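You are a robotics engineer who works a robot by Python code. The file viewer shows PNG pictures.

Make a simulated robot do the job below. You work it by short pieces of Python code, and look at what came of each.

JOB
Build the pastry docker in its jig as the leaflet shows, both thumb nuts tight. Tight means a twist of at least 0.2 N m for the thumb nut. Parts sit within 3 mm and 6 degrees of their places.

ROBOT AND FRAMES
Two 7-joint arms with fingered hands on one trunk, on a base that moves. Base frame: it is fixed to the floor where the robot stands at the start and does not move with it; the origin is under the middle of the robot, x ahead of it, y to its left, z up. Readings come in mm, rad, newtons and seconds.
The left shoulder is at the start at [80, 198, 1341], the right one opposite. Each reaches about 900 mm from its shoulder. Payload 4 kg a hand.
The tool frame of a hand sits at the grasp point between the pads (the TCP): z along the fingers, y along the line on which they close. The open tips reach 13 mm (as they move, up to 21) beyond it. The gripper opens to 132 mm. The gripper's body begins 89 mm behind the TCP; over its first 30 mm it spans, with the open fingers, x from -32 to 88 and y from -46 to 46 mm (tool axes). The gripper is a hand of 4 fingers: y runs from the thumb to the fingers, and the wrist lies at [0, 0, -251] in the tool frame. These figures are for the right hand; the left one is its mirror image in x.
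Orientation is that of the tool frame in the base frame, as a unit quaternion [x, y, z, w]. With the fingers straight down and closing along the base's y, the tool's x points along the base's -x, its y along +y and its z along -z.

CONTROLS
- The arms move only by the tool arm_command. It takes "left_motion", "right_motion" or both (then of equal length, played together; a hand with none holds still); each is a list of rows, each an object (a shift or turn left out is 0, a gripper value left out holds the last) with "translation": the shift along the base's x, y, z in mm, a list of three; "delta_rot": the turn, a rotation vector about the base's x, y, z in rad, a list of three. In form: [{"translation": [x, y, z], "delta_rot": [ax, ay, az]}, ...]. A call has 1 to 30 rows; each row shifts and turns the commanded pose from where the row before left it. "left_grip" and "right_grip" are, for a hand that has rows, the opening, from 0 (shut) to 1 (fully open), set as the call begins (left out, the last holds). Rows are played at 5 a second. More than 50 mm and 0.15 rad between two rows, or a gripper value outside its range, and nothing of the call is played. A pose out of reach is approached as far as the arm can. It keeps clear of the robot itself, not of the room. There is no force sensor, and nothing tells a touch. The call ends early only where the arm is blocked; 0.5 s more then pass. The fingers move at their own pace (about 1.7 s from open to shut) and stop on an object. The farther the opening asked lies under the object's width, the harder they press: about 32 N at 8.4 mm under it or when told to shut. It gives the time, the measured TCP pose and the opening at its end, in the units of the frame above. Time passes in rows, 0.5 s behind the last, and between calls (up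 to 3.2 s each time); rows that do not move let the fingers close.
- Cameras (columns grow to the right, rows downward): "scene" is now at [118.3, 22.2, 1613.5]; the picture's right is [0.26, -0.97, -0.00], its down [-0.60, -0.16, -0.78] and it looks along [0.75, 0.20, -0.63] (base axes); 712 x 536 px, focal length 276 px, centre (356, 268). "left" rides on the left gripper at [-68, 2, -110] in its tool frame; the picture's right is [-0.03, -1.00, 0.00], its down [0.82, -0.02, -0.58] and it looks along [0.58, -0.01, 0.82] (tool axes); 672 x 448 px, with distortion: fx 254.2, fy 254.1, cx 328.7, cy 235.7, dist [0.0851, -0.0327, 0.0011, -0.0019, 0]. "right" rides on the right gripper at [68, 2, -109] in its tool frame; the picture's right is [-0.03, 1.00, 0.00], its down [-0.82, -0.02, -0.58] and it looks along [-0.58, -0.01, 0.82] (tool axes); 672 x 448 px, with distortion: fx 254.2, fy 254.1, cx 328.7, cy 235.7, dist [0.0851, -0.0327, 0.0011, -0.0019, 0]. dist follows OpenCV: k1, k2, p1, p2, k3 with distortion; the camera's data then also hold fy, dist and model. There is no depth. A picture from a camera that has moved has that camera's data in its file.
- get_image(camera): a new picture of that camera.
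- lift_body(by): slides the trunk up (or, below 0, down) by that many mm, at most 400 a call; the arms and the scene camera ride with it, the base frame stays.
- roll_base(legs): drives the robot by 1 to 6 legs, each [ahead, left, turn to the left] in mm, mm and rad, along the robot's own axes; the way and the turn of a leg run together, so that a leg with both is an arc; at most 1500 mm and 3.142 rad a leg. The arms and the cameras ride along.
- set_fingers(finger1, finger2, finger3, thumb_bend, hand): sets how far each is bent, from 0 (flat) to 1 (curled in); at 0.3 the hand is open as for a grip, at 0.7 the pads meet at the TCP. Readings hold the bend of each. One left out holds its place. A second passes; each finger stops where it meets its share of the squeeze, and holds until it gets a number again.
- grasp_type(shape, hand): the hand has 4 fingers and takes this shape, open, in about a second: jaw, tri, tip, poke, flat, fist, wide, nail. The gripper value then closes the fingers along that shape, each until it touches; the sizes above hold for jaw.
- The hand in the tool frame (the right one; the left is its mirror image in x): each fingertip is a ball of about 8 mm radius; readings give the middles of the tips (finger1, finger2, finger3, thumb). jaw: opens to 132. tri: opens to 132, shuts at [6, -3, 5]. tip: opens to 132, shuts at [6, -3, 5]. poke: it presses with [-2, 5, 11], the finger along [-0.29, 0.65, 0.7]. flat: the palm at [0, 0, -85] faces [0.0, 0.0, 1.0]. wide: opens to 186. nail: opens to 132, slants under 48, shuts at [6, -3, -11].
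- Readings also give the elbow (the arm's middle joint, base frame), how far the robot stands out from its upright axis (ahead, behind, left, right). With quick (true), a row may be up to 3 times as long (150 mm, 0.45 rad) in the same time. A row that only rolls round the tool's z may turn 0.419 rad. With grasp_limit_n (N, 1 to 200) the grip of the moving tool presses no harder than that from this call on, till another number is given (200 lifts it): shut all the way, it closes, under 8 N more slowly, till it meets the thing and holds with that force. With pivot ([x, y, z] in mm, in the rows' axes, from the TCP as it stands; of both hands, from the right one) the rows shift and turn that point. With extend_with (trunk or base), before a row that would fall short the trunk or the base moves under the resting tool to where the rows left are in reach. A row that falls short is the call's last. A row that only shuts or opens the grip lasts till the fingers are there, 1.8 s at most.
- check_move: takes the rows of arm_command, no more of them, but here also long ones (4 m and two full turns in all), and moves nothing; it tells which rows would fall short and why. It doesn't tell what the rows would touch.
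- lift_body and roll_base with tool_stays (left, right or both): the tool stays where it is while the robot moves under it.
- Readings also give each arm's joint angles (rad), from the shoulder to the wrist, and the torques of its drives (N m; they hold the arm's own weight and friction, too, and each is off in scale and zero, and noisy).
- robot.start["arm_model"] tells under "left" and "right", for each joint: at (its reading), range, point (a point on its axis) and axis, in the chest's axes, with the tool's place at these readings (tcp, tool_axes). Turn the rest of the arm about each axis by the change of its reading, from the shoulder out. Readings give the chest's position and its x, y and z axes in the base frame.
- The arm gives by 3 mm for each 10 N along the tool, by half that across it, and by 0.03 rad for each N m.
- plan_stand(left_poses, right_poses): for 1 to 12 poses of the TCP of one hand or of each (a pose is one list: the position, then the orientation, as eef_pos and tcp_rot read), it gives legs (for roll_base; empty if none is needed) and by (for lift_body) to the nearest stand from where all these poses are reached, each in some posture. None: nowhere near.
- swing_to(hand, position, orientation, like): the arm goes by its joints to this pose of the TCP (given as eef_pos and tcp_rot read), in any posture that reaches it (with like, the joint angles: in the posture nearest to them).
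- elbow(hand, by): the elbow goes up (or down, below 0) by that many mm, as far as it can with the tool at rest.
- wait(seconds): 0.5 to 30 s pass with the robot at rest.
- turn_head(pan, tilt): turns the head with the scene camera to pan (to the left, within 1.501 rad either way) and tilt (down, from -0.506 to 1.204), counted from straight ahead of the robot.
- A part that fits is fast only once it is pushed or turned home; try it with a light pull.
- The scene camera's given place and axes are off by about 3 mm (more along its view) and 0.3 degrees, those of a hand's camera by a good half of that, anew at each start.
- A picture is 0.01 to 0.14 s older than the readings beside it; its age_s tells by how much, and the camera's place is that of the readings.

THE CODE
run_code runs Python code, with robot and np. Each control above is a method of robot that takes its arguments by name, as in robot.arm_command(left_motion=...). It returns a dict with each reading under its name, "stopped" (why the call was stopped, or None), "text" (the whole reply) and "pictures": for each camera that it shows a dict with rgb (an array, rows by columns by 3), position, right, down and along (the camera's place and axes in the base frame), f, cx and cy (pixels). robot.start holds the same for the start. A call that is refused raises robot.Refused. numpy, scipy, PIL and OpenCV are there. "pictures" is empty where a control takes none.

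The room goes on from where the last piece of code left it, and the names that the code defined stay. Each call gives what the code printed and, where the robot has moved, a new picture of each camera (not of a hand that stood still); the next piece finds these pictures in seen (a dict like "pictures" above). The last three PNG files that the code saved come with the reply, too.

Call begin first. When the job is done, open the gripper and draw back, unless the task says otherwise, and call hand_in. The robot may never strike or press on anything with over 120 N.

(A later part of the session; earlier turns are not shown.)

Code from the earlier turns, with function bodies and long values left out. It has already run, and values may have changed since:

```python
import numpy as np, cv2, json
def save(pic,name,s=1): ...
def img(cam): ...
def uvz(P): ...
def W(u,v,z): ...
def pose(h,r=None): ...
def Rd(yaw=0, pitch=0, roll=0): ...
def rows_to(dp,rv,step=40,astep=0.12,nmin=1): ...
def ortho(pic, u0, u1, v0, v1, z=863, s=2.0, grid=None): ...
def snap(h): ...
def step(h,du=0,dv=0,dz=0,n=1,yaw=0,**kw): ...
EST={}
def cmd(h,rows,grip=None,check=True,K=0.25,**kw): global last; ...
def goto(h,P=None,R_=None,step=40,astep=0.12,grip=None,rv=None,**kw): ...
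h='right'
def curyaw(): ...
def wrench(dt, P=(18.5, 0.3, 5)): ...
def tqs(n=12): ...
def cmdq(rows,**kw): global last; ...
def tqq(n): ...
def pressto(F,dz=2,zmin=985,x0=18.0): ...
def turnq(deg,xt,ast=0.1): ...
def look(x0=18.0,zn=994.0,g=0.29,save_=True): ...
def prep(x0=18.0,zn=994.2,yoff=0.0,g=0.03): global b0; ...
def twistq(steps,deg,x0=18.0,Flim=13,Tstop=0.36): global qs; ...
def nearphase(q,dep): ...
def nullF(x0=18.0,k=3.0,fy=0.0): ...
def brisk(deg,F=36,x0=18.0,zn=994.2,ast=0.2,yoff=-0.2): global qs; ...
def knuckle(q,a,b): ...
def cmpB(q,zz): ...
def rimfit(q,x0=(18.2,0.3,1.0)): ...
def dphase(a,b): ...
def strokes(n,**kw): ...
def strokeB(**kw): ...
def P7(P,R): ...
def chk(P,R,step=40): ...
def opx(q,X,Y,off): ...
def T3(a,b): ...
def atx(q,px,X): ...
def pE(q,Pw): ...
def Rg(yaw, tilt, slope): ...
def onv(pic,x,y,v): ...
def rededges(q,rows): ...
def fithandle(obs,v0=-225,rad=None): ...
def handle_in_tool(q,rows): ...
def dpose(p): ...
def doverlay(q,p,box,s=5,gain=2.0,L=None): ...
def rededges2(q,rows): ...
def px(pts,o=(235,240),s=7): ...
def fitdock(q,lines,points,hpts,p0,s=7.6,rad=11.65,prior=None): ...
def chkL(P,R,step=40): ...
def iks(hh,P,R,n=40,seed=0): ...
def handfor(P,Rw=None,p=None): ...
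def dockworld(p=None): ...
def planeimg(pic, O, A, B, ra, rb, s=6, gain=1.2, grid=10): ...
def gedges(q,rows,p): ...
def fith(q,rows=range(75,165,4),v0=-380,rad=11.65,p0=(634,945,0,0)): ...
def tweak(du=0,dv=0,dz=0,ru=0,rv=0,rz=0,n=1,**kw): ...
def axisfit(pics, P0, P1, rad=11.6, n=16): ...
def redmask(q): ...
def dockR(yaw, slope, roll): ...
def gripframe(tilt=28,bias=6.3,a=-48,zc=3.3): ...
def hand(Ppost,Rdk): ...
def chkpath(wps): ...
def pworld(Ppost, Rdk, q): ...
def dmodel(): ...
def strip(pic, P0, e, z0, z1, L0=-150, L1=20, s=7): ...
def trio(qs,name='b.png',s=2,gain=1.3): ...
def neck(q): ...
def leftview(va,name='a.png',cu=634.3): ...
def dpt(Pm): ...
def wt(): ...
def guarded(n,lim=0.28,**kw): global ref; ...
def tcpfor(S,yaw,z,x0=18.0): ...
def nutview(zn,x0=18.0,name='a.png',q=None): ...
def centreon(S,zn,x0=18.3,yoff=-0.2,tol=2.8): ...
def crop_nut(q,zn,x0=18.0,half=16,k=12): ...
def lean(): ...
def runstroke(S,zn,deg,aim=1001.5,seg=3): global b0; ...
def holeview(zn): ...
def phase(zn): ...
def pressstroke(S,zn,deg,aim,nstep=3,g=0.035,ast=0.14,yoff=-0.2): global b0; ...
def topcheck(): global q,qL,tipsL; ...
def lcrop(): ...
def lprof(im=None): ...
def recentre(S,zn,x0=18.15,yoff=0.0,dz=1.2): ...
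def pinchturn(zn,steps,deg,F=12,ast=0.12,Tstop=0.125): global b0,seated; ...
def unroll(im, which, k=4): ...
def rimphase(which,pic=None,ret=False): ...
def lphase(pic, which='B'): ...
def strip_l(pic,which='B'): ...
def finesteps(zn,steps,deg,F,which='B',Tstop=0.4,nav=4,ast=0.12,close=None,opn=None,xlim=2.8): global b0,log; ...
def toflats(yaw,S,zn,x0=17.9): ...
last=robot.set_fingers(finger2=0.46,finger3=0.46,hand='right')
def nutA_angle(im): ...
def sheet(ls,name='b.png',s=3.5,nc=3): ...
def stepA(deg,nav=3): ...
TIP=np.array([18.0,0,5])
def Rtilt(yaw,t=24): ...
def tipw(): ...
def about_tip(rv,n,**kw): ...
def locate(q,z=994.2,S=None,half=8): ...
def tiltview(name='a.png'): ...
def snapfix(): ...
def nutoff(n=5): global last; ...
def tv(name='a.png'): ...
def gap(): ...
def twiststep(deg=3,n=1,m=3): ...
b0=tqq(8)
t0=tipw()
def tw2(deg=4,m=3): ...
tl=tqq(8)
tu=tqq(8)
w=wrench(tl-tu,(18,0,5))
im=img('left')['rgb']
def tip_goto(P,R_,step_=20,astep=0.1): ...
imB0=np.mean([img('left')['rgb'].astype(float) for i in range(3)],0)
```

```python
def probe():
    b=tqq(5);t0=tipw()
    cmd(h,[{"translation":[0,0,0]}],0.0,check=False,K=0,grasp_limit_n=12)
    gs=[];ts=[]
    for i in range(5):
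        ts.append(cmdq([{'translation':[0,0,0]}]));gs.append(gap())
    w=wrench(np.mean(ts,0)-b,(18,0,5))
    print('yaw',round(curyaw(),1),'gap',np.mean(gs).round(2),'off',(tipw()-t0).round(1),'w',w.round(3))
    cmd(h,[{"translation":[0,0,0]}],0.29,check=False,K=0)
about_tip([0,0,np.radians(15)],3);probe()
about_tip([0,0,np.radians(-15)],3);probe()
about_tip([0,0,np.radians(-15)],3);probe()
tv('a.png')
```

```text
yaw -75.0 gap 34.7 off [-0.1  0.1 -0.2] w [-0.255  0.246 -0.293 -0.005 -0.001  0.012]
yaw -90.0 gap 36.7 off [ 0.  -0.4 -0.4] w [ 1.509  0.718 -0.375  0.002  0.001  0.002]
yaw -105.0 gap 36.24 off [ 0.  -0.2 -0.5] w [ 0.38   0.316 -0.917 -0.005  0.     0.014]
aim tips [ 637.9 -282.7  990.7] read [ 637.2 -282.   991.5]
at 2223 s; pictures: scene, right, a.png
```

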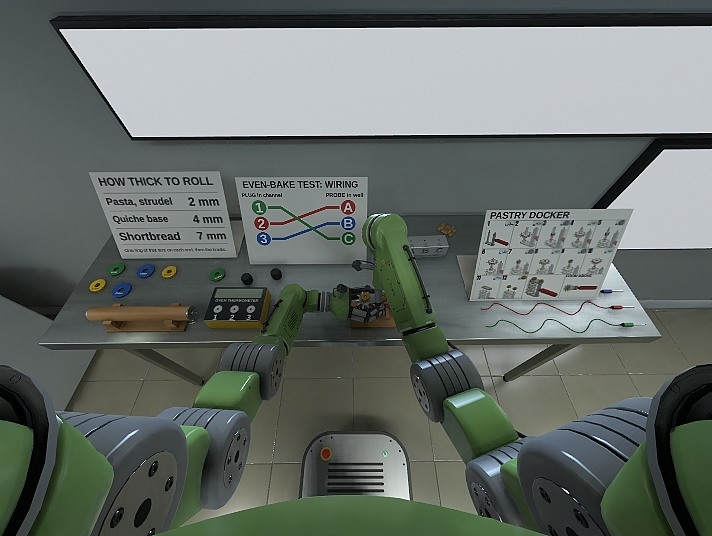

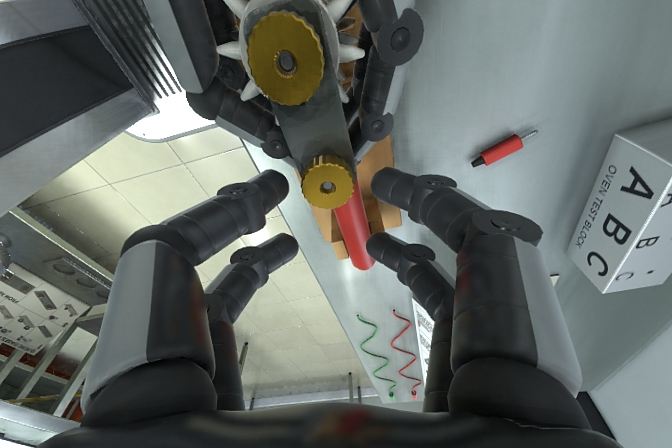

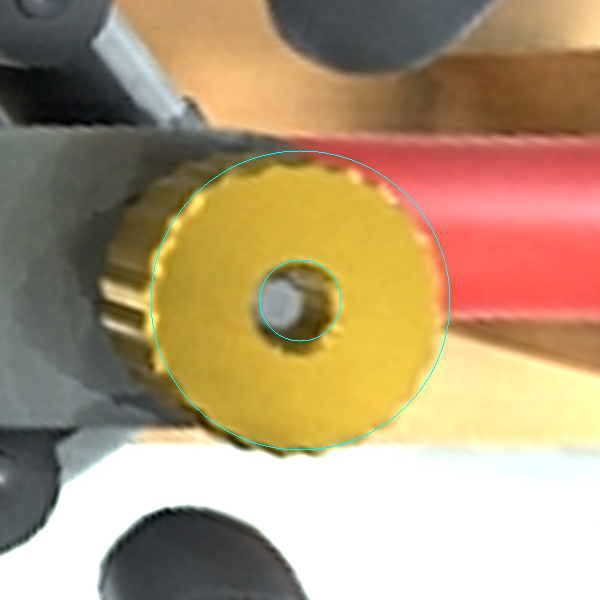

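```python
about_tip([0,0,np.radians(35)],5);about_tip([0,0,np.radians(-3)],1)
step(h,-0.3,0,0,n=1,K=0)
tv('a.png')
b0=tqq(8);t0=tipw()
cmd(h,[{"translation":[0,0,0]}],0.0,check=False,K=0,grasp_limit_n=12)
print(gap(),(tipw()-t0).round(1))
cmd(h,[{"translation":[0,0,0]}]*2,0.0,check=False,K=0,grasp_limit_n=30)
print(gap(),(tipw()-t0).round(1))
if gap()<30.5 or np.linalg.norm(tipw()-t0)>2.8:
    cmd(h,[{"translation":[0,0,0]}],0.29,check=False,K=0);print('opened')
else:
    t=tqq(4);print(gap(),(tipw()-t0).round(1),np.array(last['right_fingertips']))
    print('wrench',wrench(t-b0,(18,0,5)).round(3))
im=img('left')['rgb'];save(im,'b.png')
```

```text
aim tips [ 637.6 -282.7  990.7] read [ 636.  -283.5  991.3]
40.2 [ 0.   0.  -0.1]
33.1 [ 0.2 -0.1 -0.3]
33.1 [-0.  -0.2 -0.4] [[ 17.6  17.    5. ]
 [-17.7   4.4   3.5]
 [-17.8  -3.5   4.4]
 [ 17.8 -16.1   4.4]]
wrench [ 0.506  0.748 -0.637 -0.007  0.009  0.054]
at 2231 s; pictures: scene, right, a.png, b.png
```

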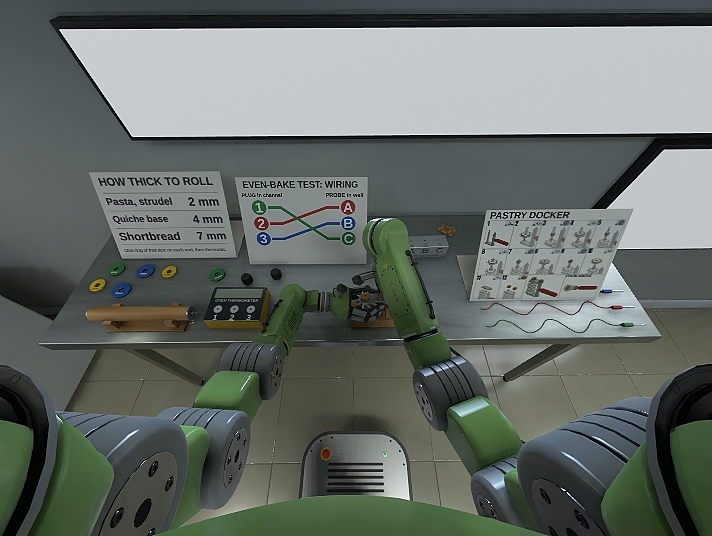

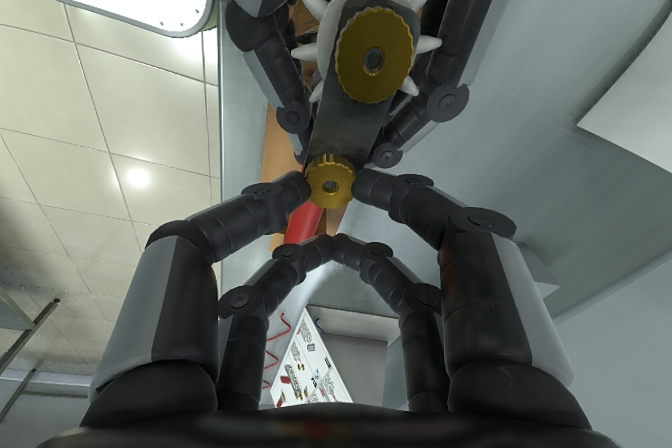

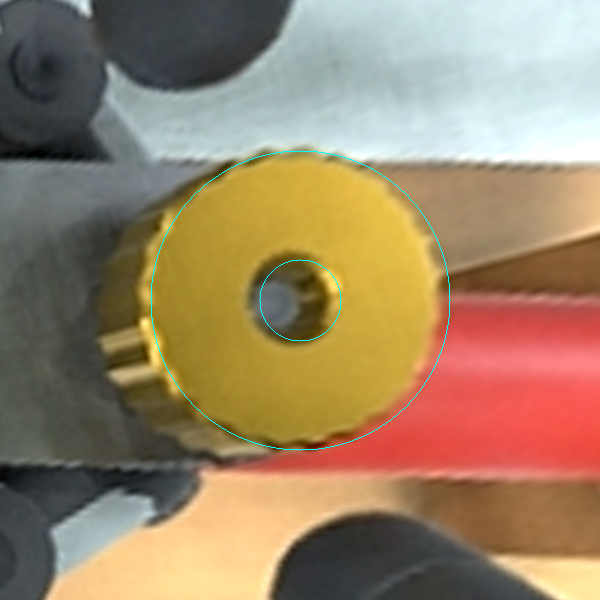

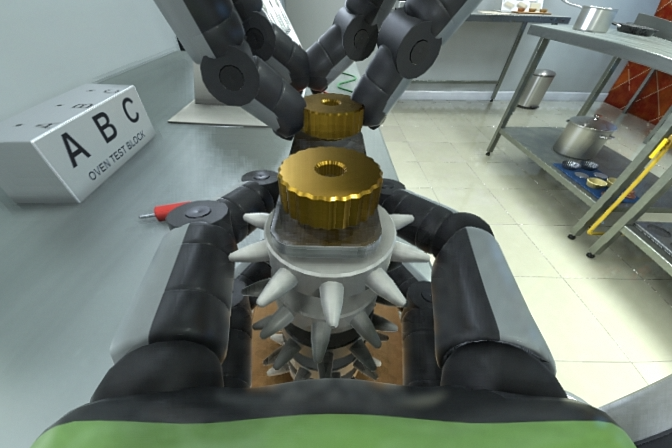

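```python
ims=[np.mean([img('left')['rgb'].astype(float) for i in range(2)],0)[90:145,290:372]]
for i in range(5):
    w,im=tw2(3,4);ims.append(np.mean([im.astype(float),img('left')['rgb'].astype(float)],0)[90:145,290:372])
    if gap()<31 or np.linalg.norm(tipw()-t0)>3 or abs(w[5])>0.32: break
tl=tqq(8)
cmd(h,[{"translation":[0,0,0]}],0.29,check=False,K=0)
tu=tqq(8)
w=wrench(tl-tu,(18,0,5));print(w.round(3),-EST[h][1].apply(w[3:])[2]);print((tl-tu).round(3))
imB1=np.mean([img('left')['rgb'].astype(float) for i in range(3)],0)
ims=[imB0[90:145,290:372]]+ims+[imB1[90:145,290:372]]
save(np.clip(cv2.resize(np.vstack([i[15:] for i in ims]),None,fx=6,fy=4,interpolation=cv2.INTER_CUBIC)*1.5,0,255).astype(np.uint8),'b.png')
```

```text
yaw -76.0 gap 33.1 off [-0.4  0.6 -1.8] F [-1.2  0.  -1.9] Mz tool 0.148 Mvert 0.147 nut (-2.5, 0.56)
yaw -79.0 gap 33.1 off [ 1.1 -0.3 -2.1] F [-3.4 -0.8 -2.3] Mz tool 0.278 Mvert 0.274 nut (-3.7, 0.55)
yaw -82.0 gap 29.6 off [ 1.1 -4.7 -1.2] F [ 0.1  1.1 -1.9] Mz tool 0.237 Mvert 0.233 nut (-1.4, 0.61)
[ 9.728  5.198  0.756 -0.013  0.061 -0.13 ] -0.13015209226580912
[-3.101  1.421  1.174  1.183  2.32   0.87  -0.034]
at 2249 s; pictures: scene, right, b.png
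```

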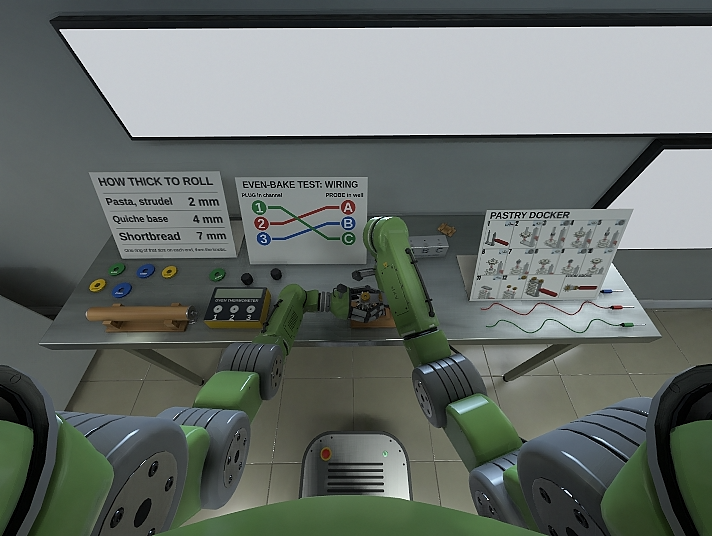

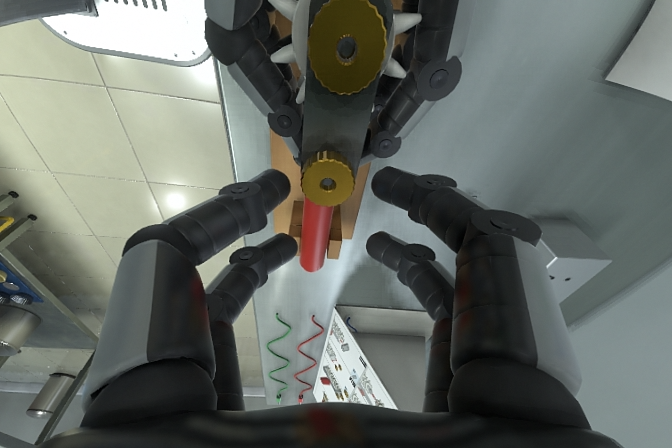

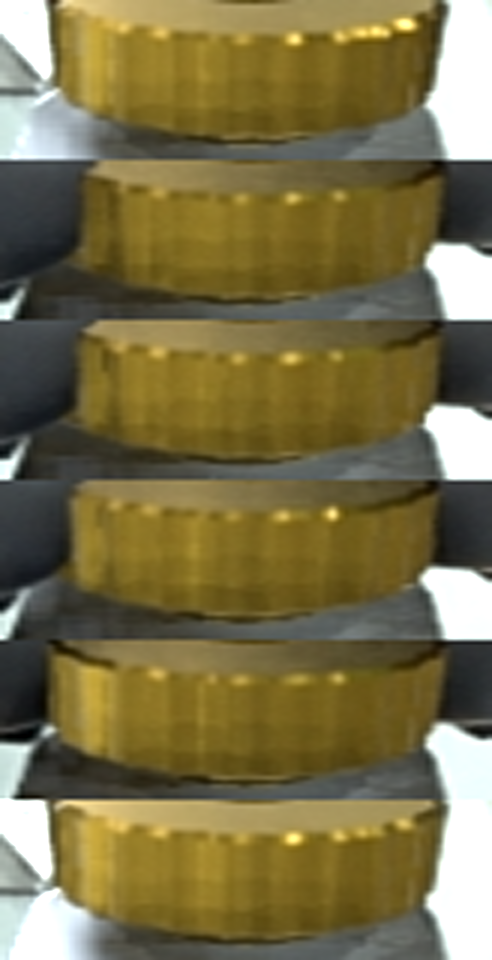

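```python
step(h,0,0,40,n=4,K=0)
goto(h,(590,-330,1080),Rd(-60),step=30)
goto(h,(530,-300,1040),Rd(0,20),step=30,grip=0.6)
print(uvz(pose(h)[0]));print(uvz(pose('left')[0]))
```

```text
[ 528.386 -301.104 1040.   ]
[ 634.373 -276.389  940.   ]
at 2255 s; pictures: scene, right
```

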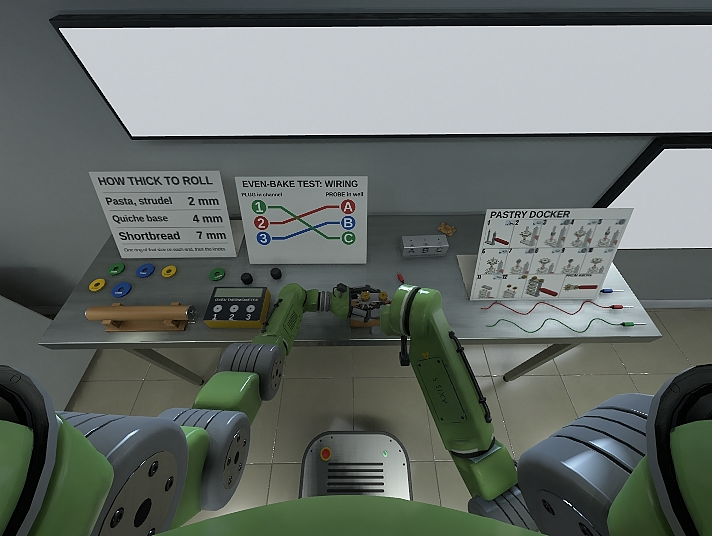

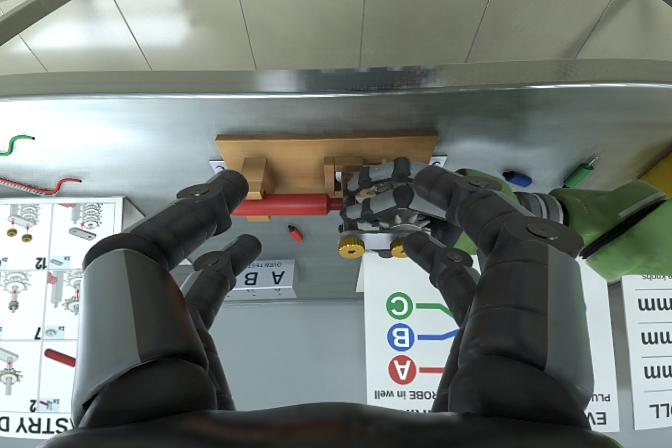

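```python
goto(h,(505,-268,990),Rd(0,20),step=30,grip=0.8)
def side(name=None,s=4):
    q=snap(h);o=planeimg(q,(635,0,0),(0,-1,0),(0,0,1),(180,420),(870,1010),s=s,gain=1.3,grid=20)
    if name: save(o,name)
    return o
o0=side()
print(uvz(EST['left'][0]),uvz(pose('left')[0]),last['left_grip_width'],np.round(last['left_joint torques'],2))
cmd('left',rows_to(W(0,0,2.2),[0,0,0],40,0.12,2),check=False,K=0)
print(uvz(EST['left'][0]),uvz(pose('left')[0]),last['left_grip_width'],np.round(last['left_joint torques'],2))
o1=side();save(np.vstack([o0,o1]),'a.png')
```

```text
[ 633.554 -276.053  937.675] [ 634.29  -276.333  940.   ] 9.6 [-0.13  8.05  8.5   2.96 -0.36 -0.24 -0.22]
[ 633.554 -276.053  939.875] [ 634.068 -276.304  940.3  ] 9.5 [-0.66  9.64 10.36  4.35  0.67 -0.47 -0.14]
at 2257 s; pictures: scene, right, a.png
```

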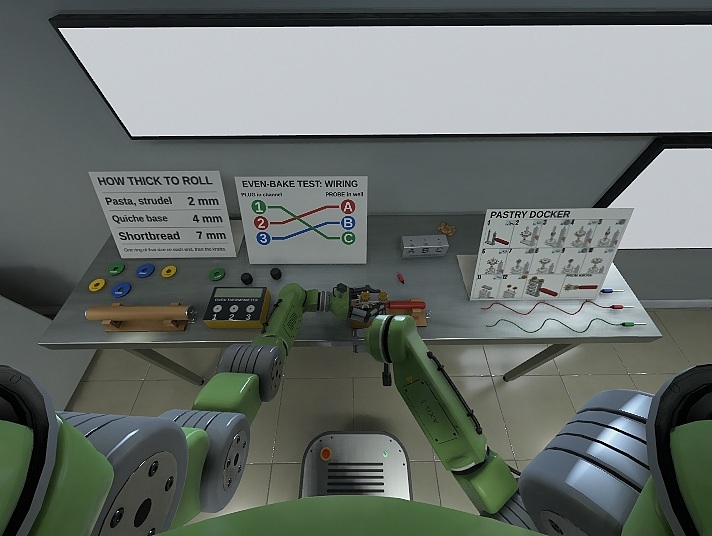

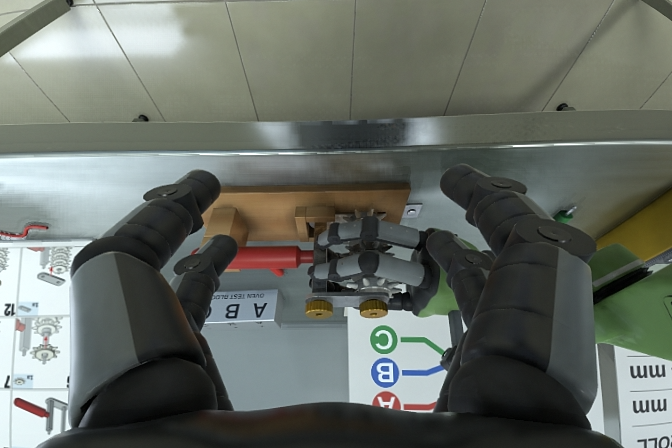

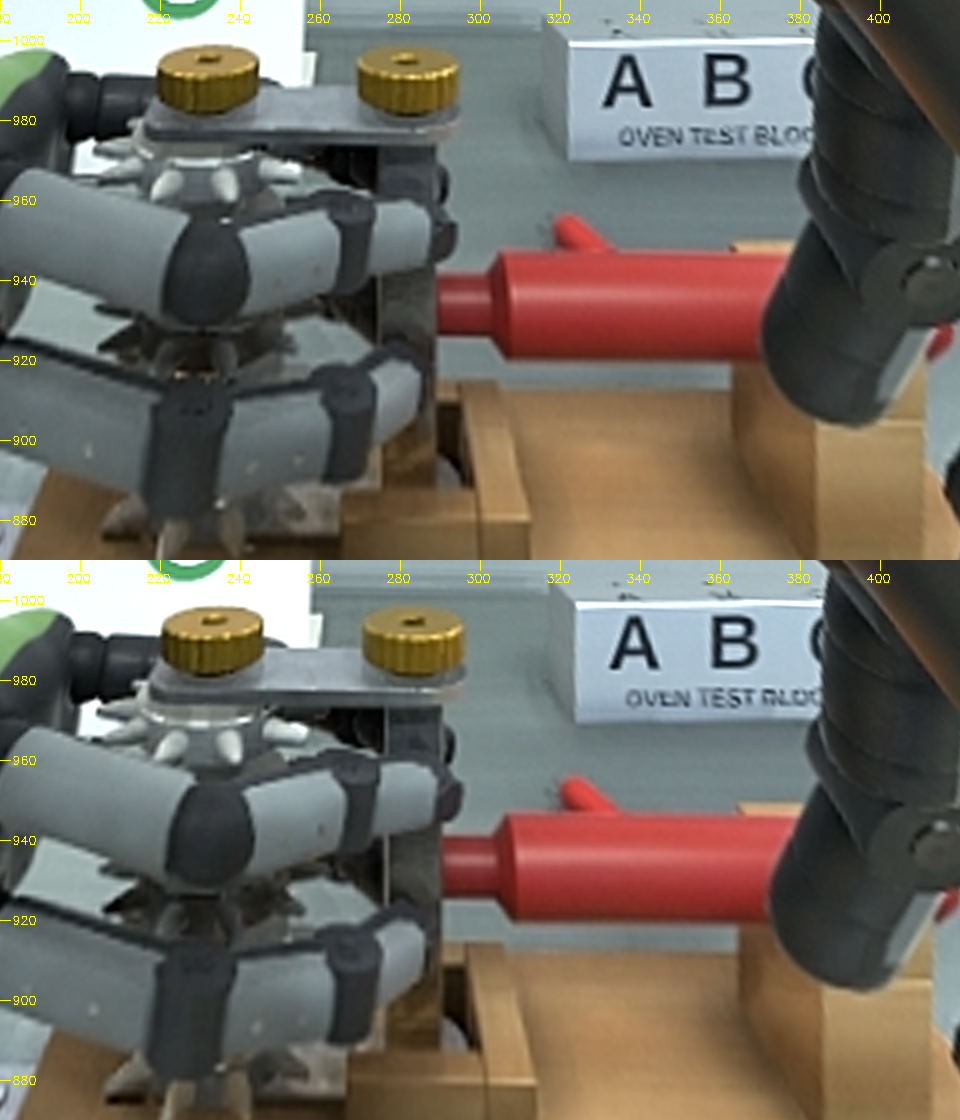

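```python
Z0=[{"translation":[0,0,0]}]
cmd('left',Z0*3,0.0,check=False,K=0,grasp_limit_n=10);print(last['left_grip_width'],uvz(pose('left')[0]))
o0=side(s=3)
cmd('left',Z0*3,0.125,check=False,K=0);print(last['left_grip_width'],uvz(pose('left')[0]))
o1=side(s=3)
cmd('left',Z0*3,0.2,check=False,K=0);print(last['left_grip_width'],uvz(pose('left')[0]))
o2=side(s=3);save(np.vstack([o0,o1,o2]),'a.png');save(img('left')['rgb'],'b.png')
```

```text
9.6 [ 634.518 -275.281  941.   ]
14.5 [ 634.104 -275.001  941.   ]
26.6 [ 633.69  -274.721  940.6  ]
at 2261 s; pictures: scene, left, a.png, b.png
```

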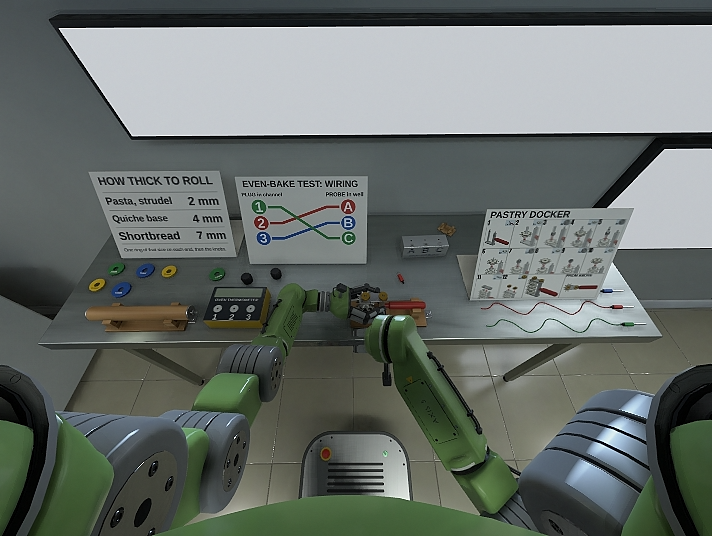

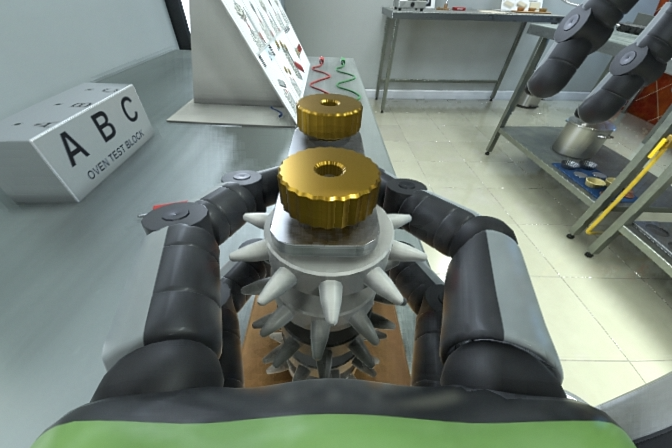

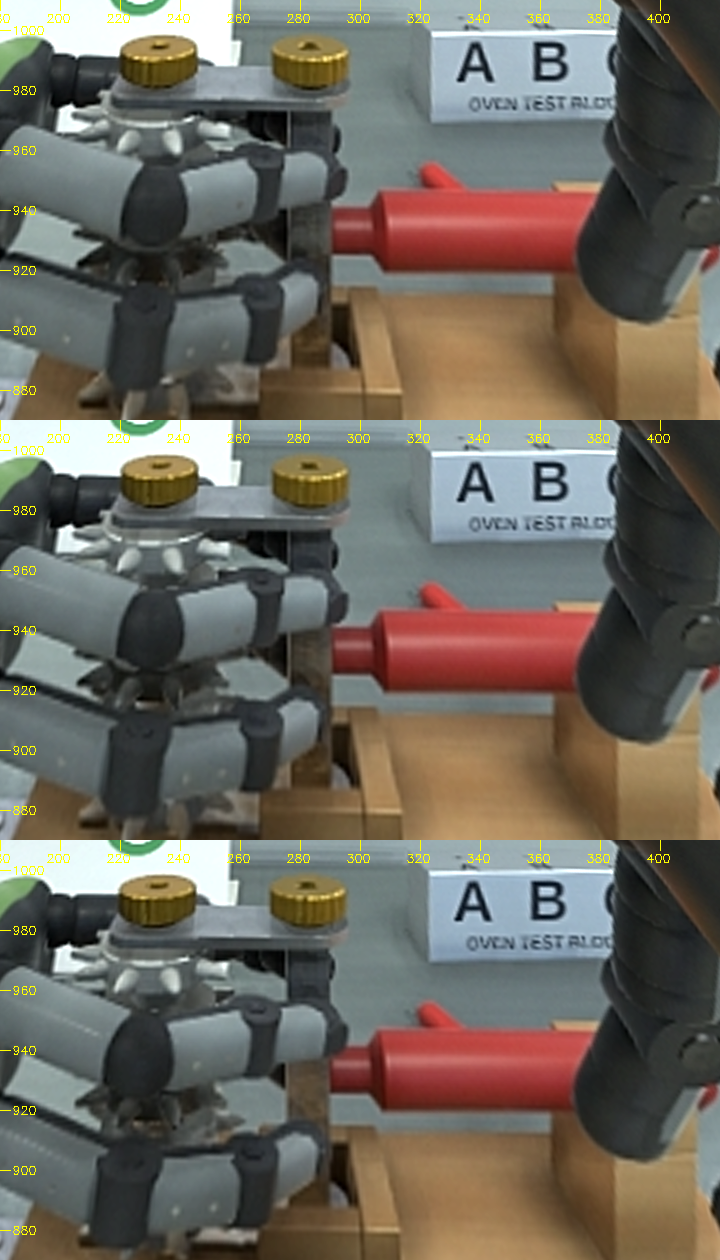

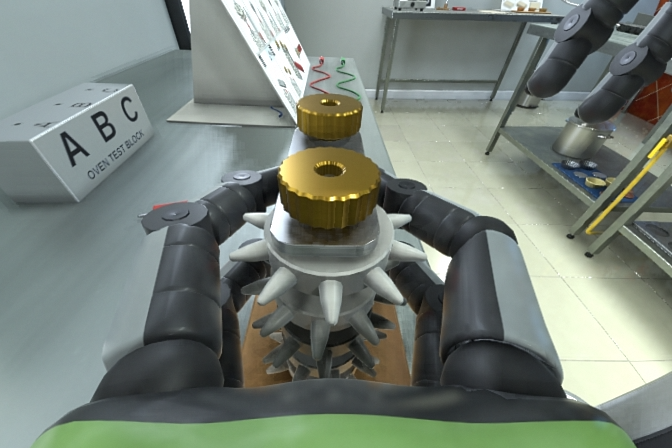

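```python
cmd('left',Z0*2,0.5,check=False,K=0)
cmd('left',Z0*4,1.0,check=False,K=0);print(last['left_grip_width'],uvz(pose('left')[0]))
save(img('left')['rgb'],'b.png')
goto('left',(634.5,-255,945),None,step=8)
goto('left',(635,-215,962),None,step=12)
print(uvz(pose('left')[0]))
side('a.png')
```

```text
131.6 [ 633.69  -274.721  940.5  ]
[ 635.354 -214.545  962.1  ]
at 2266 s; pictures: scene, left, b.png, a.png
```

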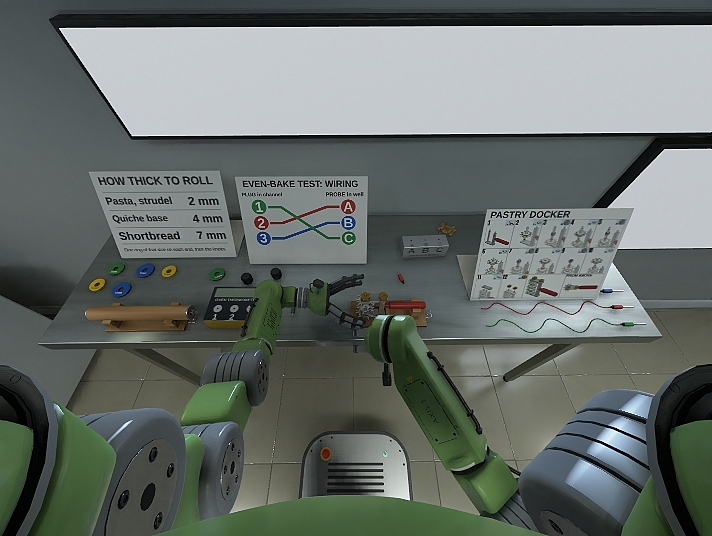

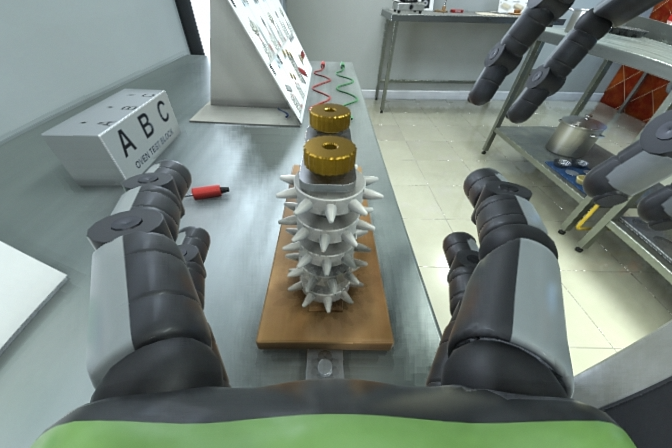

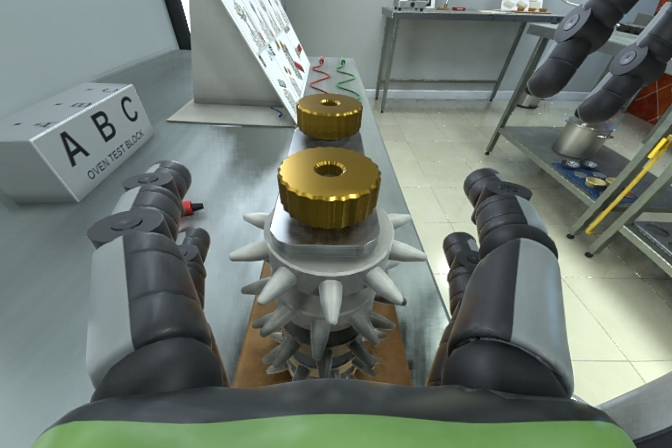

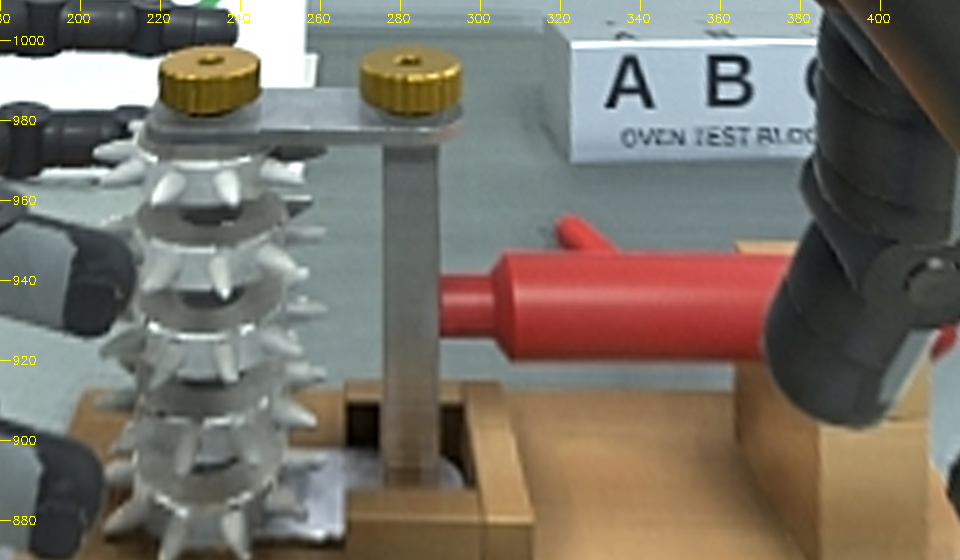

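```python
goto('left',(636,-170,990),None,step=20)
goto('left',(620,-120,1060),None,step=30)
print(uvz(pose('left')[0]))
goto(h,(540,-258,962),Rd(0,20),step=20,grip=0.6)
q=snap(h)
save(planeimg(q,(635,0,0),(0,-1,0),(0,0,1),(205,315),(955,1010),s=10,gain=1.5),'a.png')
save(planeimg(q,(635,0,0),(0,-1,0),(0,0,1),(180,340),(860,1010),s=6,gain=1.4),'b.png')
```

```text
[ 621.362 -119.661 1060.9  ]
at 2270 s; pictures: scene, right, left, a.png, b.png
```

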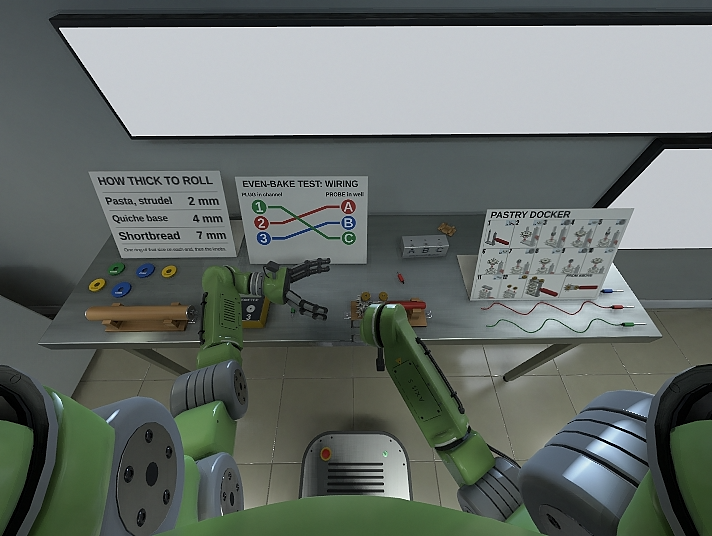

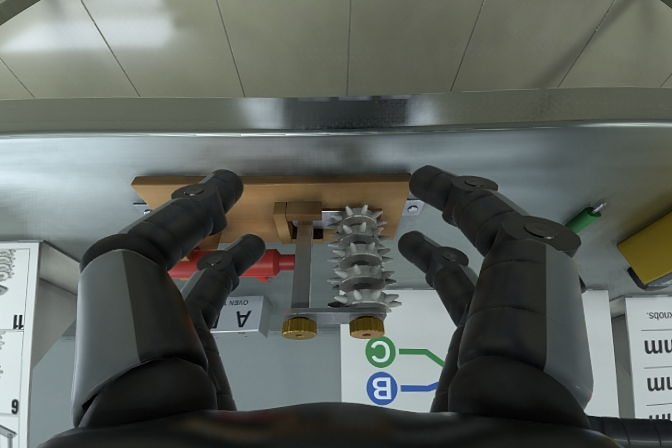

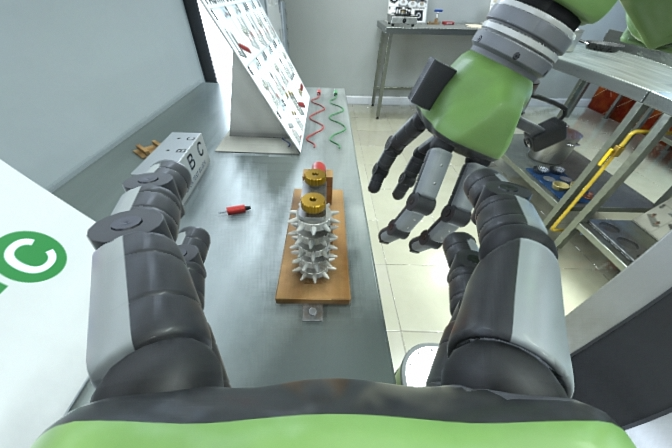

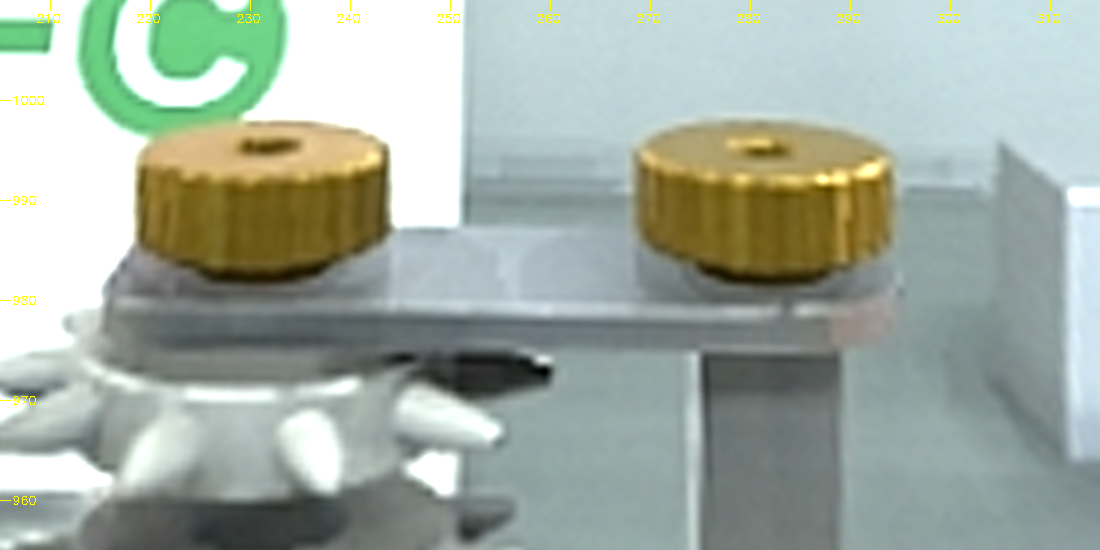

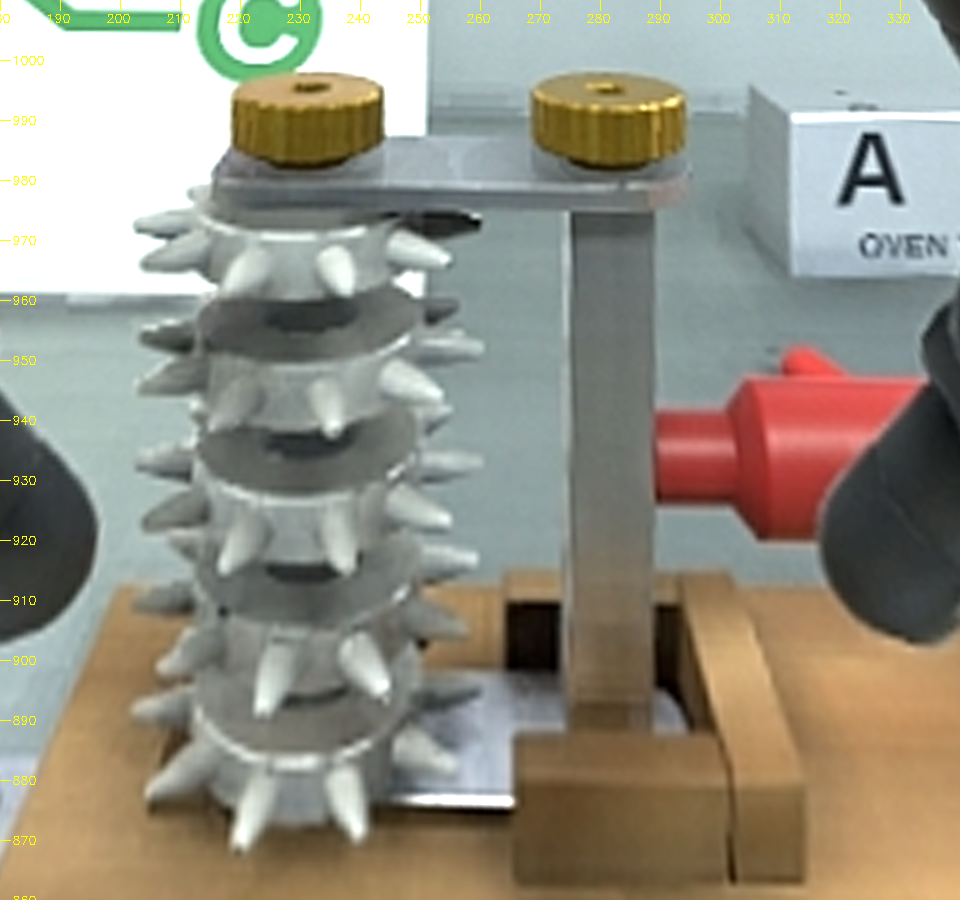

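```python
goto(h,(500,-300,1040),Rd(0,20),step=30,grip=1.0)
goto(h,(520,-700,1030),Rd(0,35),step=40)
q=snap(h);im=np.ascontiguousarray(q['rgb'][::-1,::-1]);save(cv2.resize(im,None,fx=2,fy=2,interpolation=cv2.INTER_CUBIC),'a.png')
save(robot.start['pictures']['scene']['rgb'],'b.png')
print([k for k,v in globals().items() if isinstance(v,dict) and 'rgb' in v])
```

```text
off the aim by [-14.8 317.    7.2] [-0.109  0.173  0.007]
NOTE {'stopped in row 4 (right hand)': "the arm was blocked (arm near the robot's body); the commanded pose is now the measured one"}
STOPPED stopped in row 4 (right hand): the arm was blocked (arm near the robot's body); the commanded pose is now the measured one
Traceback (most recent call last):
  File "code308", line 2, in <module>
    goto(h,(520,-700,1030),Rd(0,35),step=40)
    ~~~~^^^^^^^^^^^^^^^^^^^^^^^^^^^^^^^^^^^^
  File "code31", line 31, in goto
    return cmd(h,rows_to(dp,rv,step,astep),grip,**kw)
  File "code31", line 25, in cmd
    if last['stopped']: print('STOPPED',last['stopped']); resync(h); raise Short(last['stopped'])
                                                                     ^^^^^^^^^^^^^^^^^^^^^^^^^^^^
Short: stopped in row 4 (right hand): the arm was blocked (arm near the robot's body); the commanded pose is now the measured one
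at 2273 s; pictures: scene, right
```

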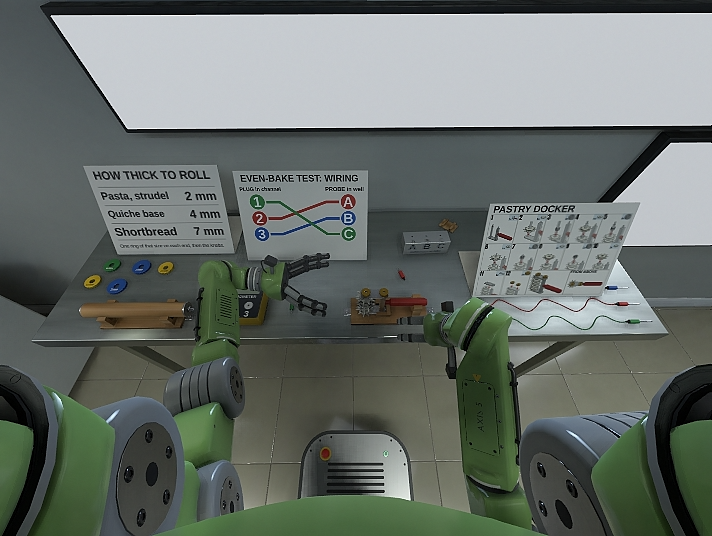

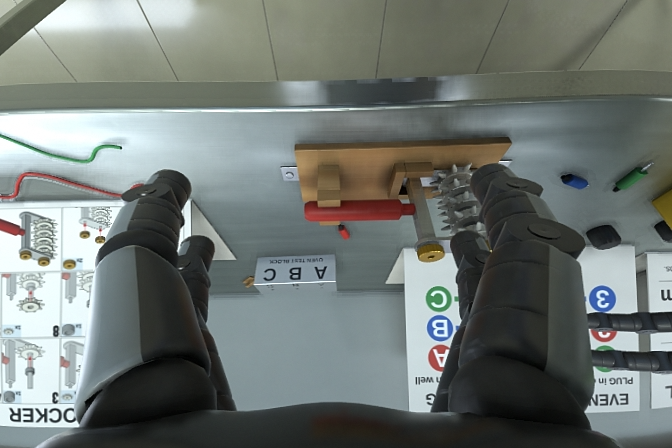

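```python
print(uvz(pose(h)[0]),uvz(pose('left')[0]),np.round(last['right_joint angles'],2),last.get('right_elbow'))
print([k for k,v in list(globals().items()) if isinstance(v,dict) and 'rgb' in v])
s0=robot.start['pictures']['scene'];s1=img('scene')
o0=ortho(s0,520,1050,-1200,700,z=872,s=0.7,grid=100);o1=ortho(s1,520,1050,-1200,700,z=872,s=0.7,grid=100)
save(np.clip(np.vstack([o0,o1])*1.3,0,255).astype(np.uint8),'a.png')
save(cv2.resize(s1['rgb'][195:305,465:650],None,fx=6,fy=6,interpolation=cv2.INTER_CUBIC),'b.png')
```

```text
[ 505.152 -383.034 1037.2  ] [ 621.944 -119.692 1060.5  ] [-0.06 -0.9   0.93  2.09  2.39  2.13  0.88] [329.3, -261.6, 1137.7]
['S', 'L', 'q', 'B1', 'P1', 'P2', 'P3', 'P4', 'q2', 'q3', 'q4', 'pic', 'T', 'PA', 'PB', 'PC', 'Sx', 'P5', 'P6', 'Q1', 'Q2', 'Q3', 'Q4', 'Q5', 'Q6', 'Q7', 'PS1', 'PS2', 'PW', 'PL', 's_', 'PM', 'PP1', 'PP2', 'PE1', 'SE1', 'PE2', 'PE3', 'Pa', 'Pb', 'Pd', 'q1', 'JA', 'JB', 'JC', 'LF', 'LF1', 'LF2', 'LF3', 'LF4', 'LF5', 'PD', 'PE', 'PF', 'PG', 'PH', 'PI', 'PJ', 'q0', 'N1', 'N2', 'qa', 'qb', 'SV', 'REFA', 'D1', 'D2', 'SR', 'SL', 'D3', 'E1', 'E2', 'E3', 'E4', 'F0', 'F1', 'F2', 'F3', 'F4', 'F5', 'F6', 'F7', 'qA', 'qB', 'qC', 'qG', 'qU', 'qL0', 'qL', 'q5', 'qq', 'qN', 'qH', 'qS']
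at 2273 s; pictures: a.png, b.png
```

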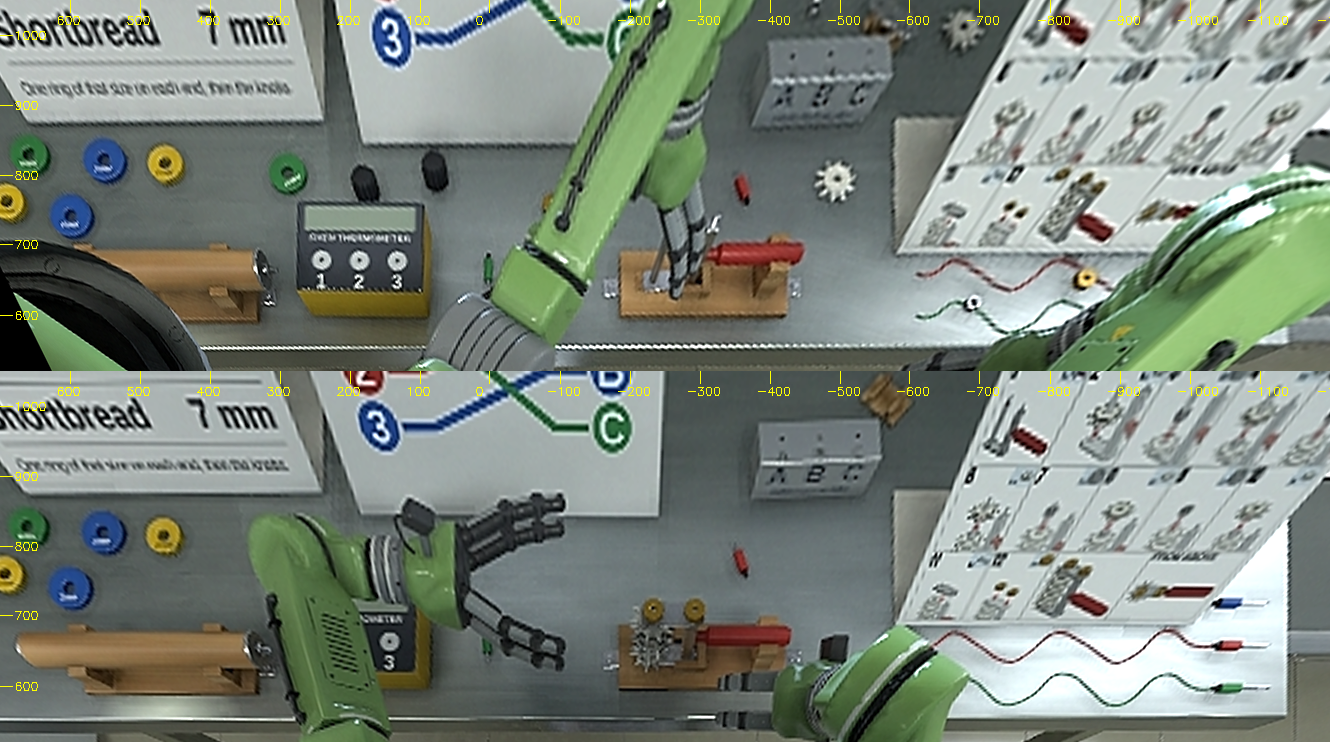

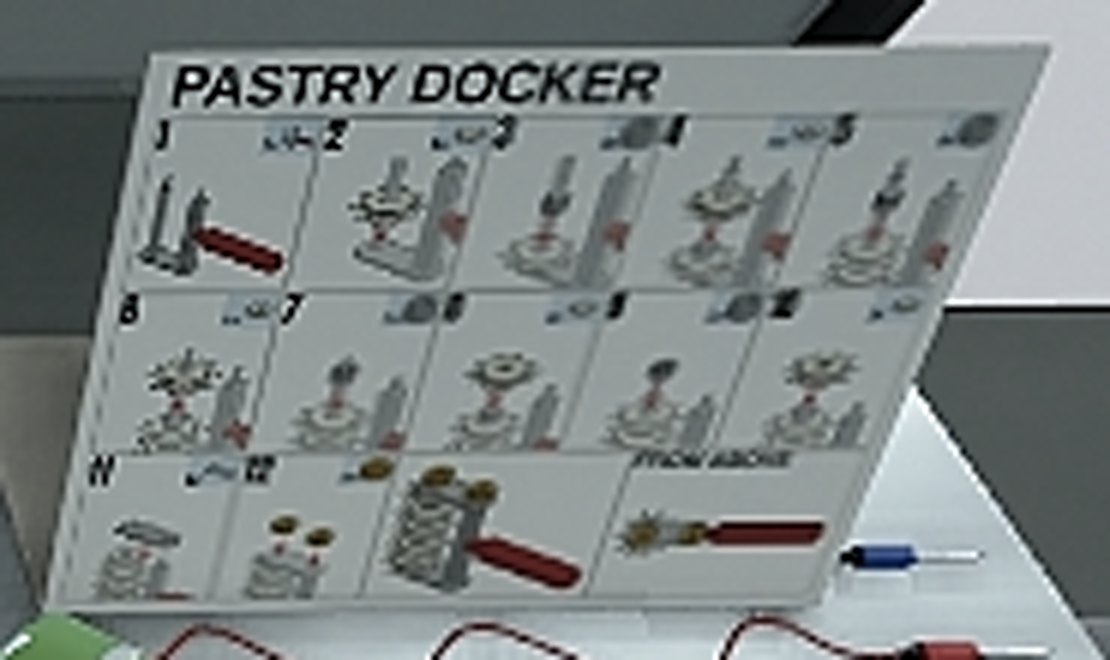

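```python
goto('left',(610,-60,1110),None,step=30,grip=1.0)
last=robot.roll_base(legs=[[-130,0,0]]);print(last['stopped'])
last=robot.wait(seconds=3)
print(uvz(pose(h)[0]),uvz(pose('left')[0]),last['left_grip_width'],last['right_grip_width'])
q=snap(h);save(planeimg(q,(635,0,0),(0,-1,0),(0,0,1),(160,450),(860,1020),s=4,gain=1.4,grid=20),'a.png')
s1=img('scene');save(np.clip(ortho(s1,520,1050,-1200,700,z=872,s=0.7,grid=100)*1.3,0,255).astype(np.uint8),'b.png')
```

```text
None
[ 379.047 -381.612 1038.9  ] [ 483.969  -58.124 1108.9  ] 131.6 132.0
at 2279 s; pictures: scene, right, left, a.png, b.png
```

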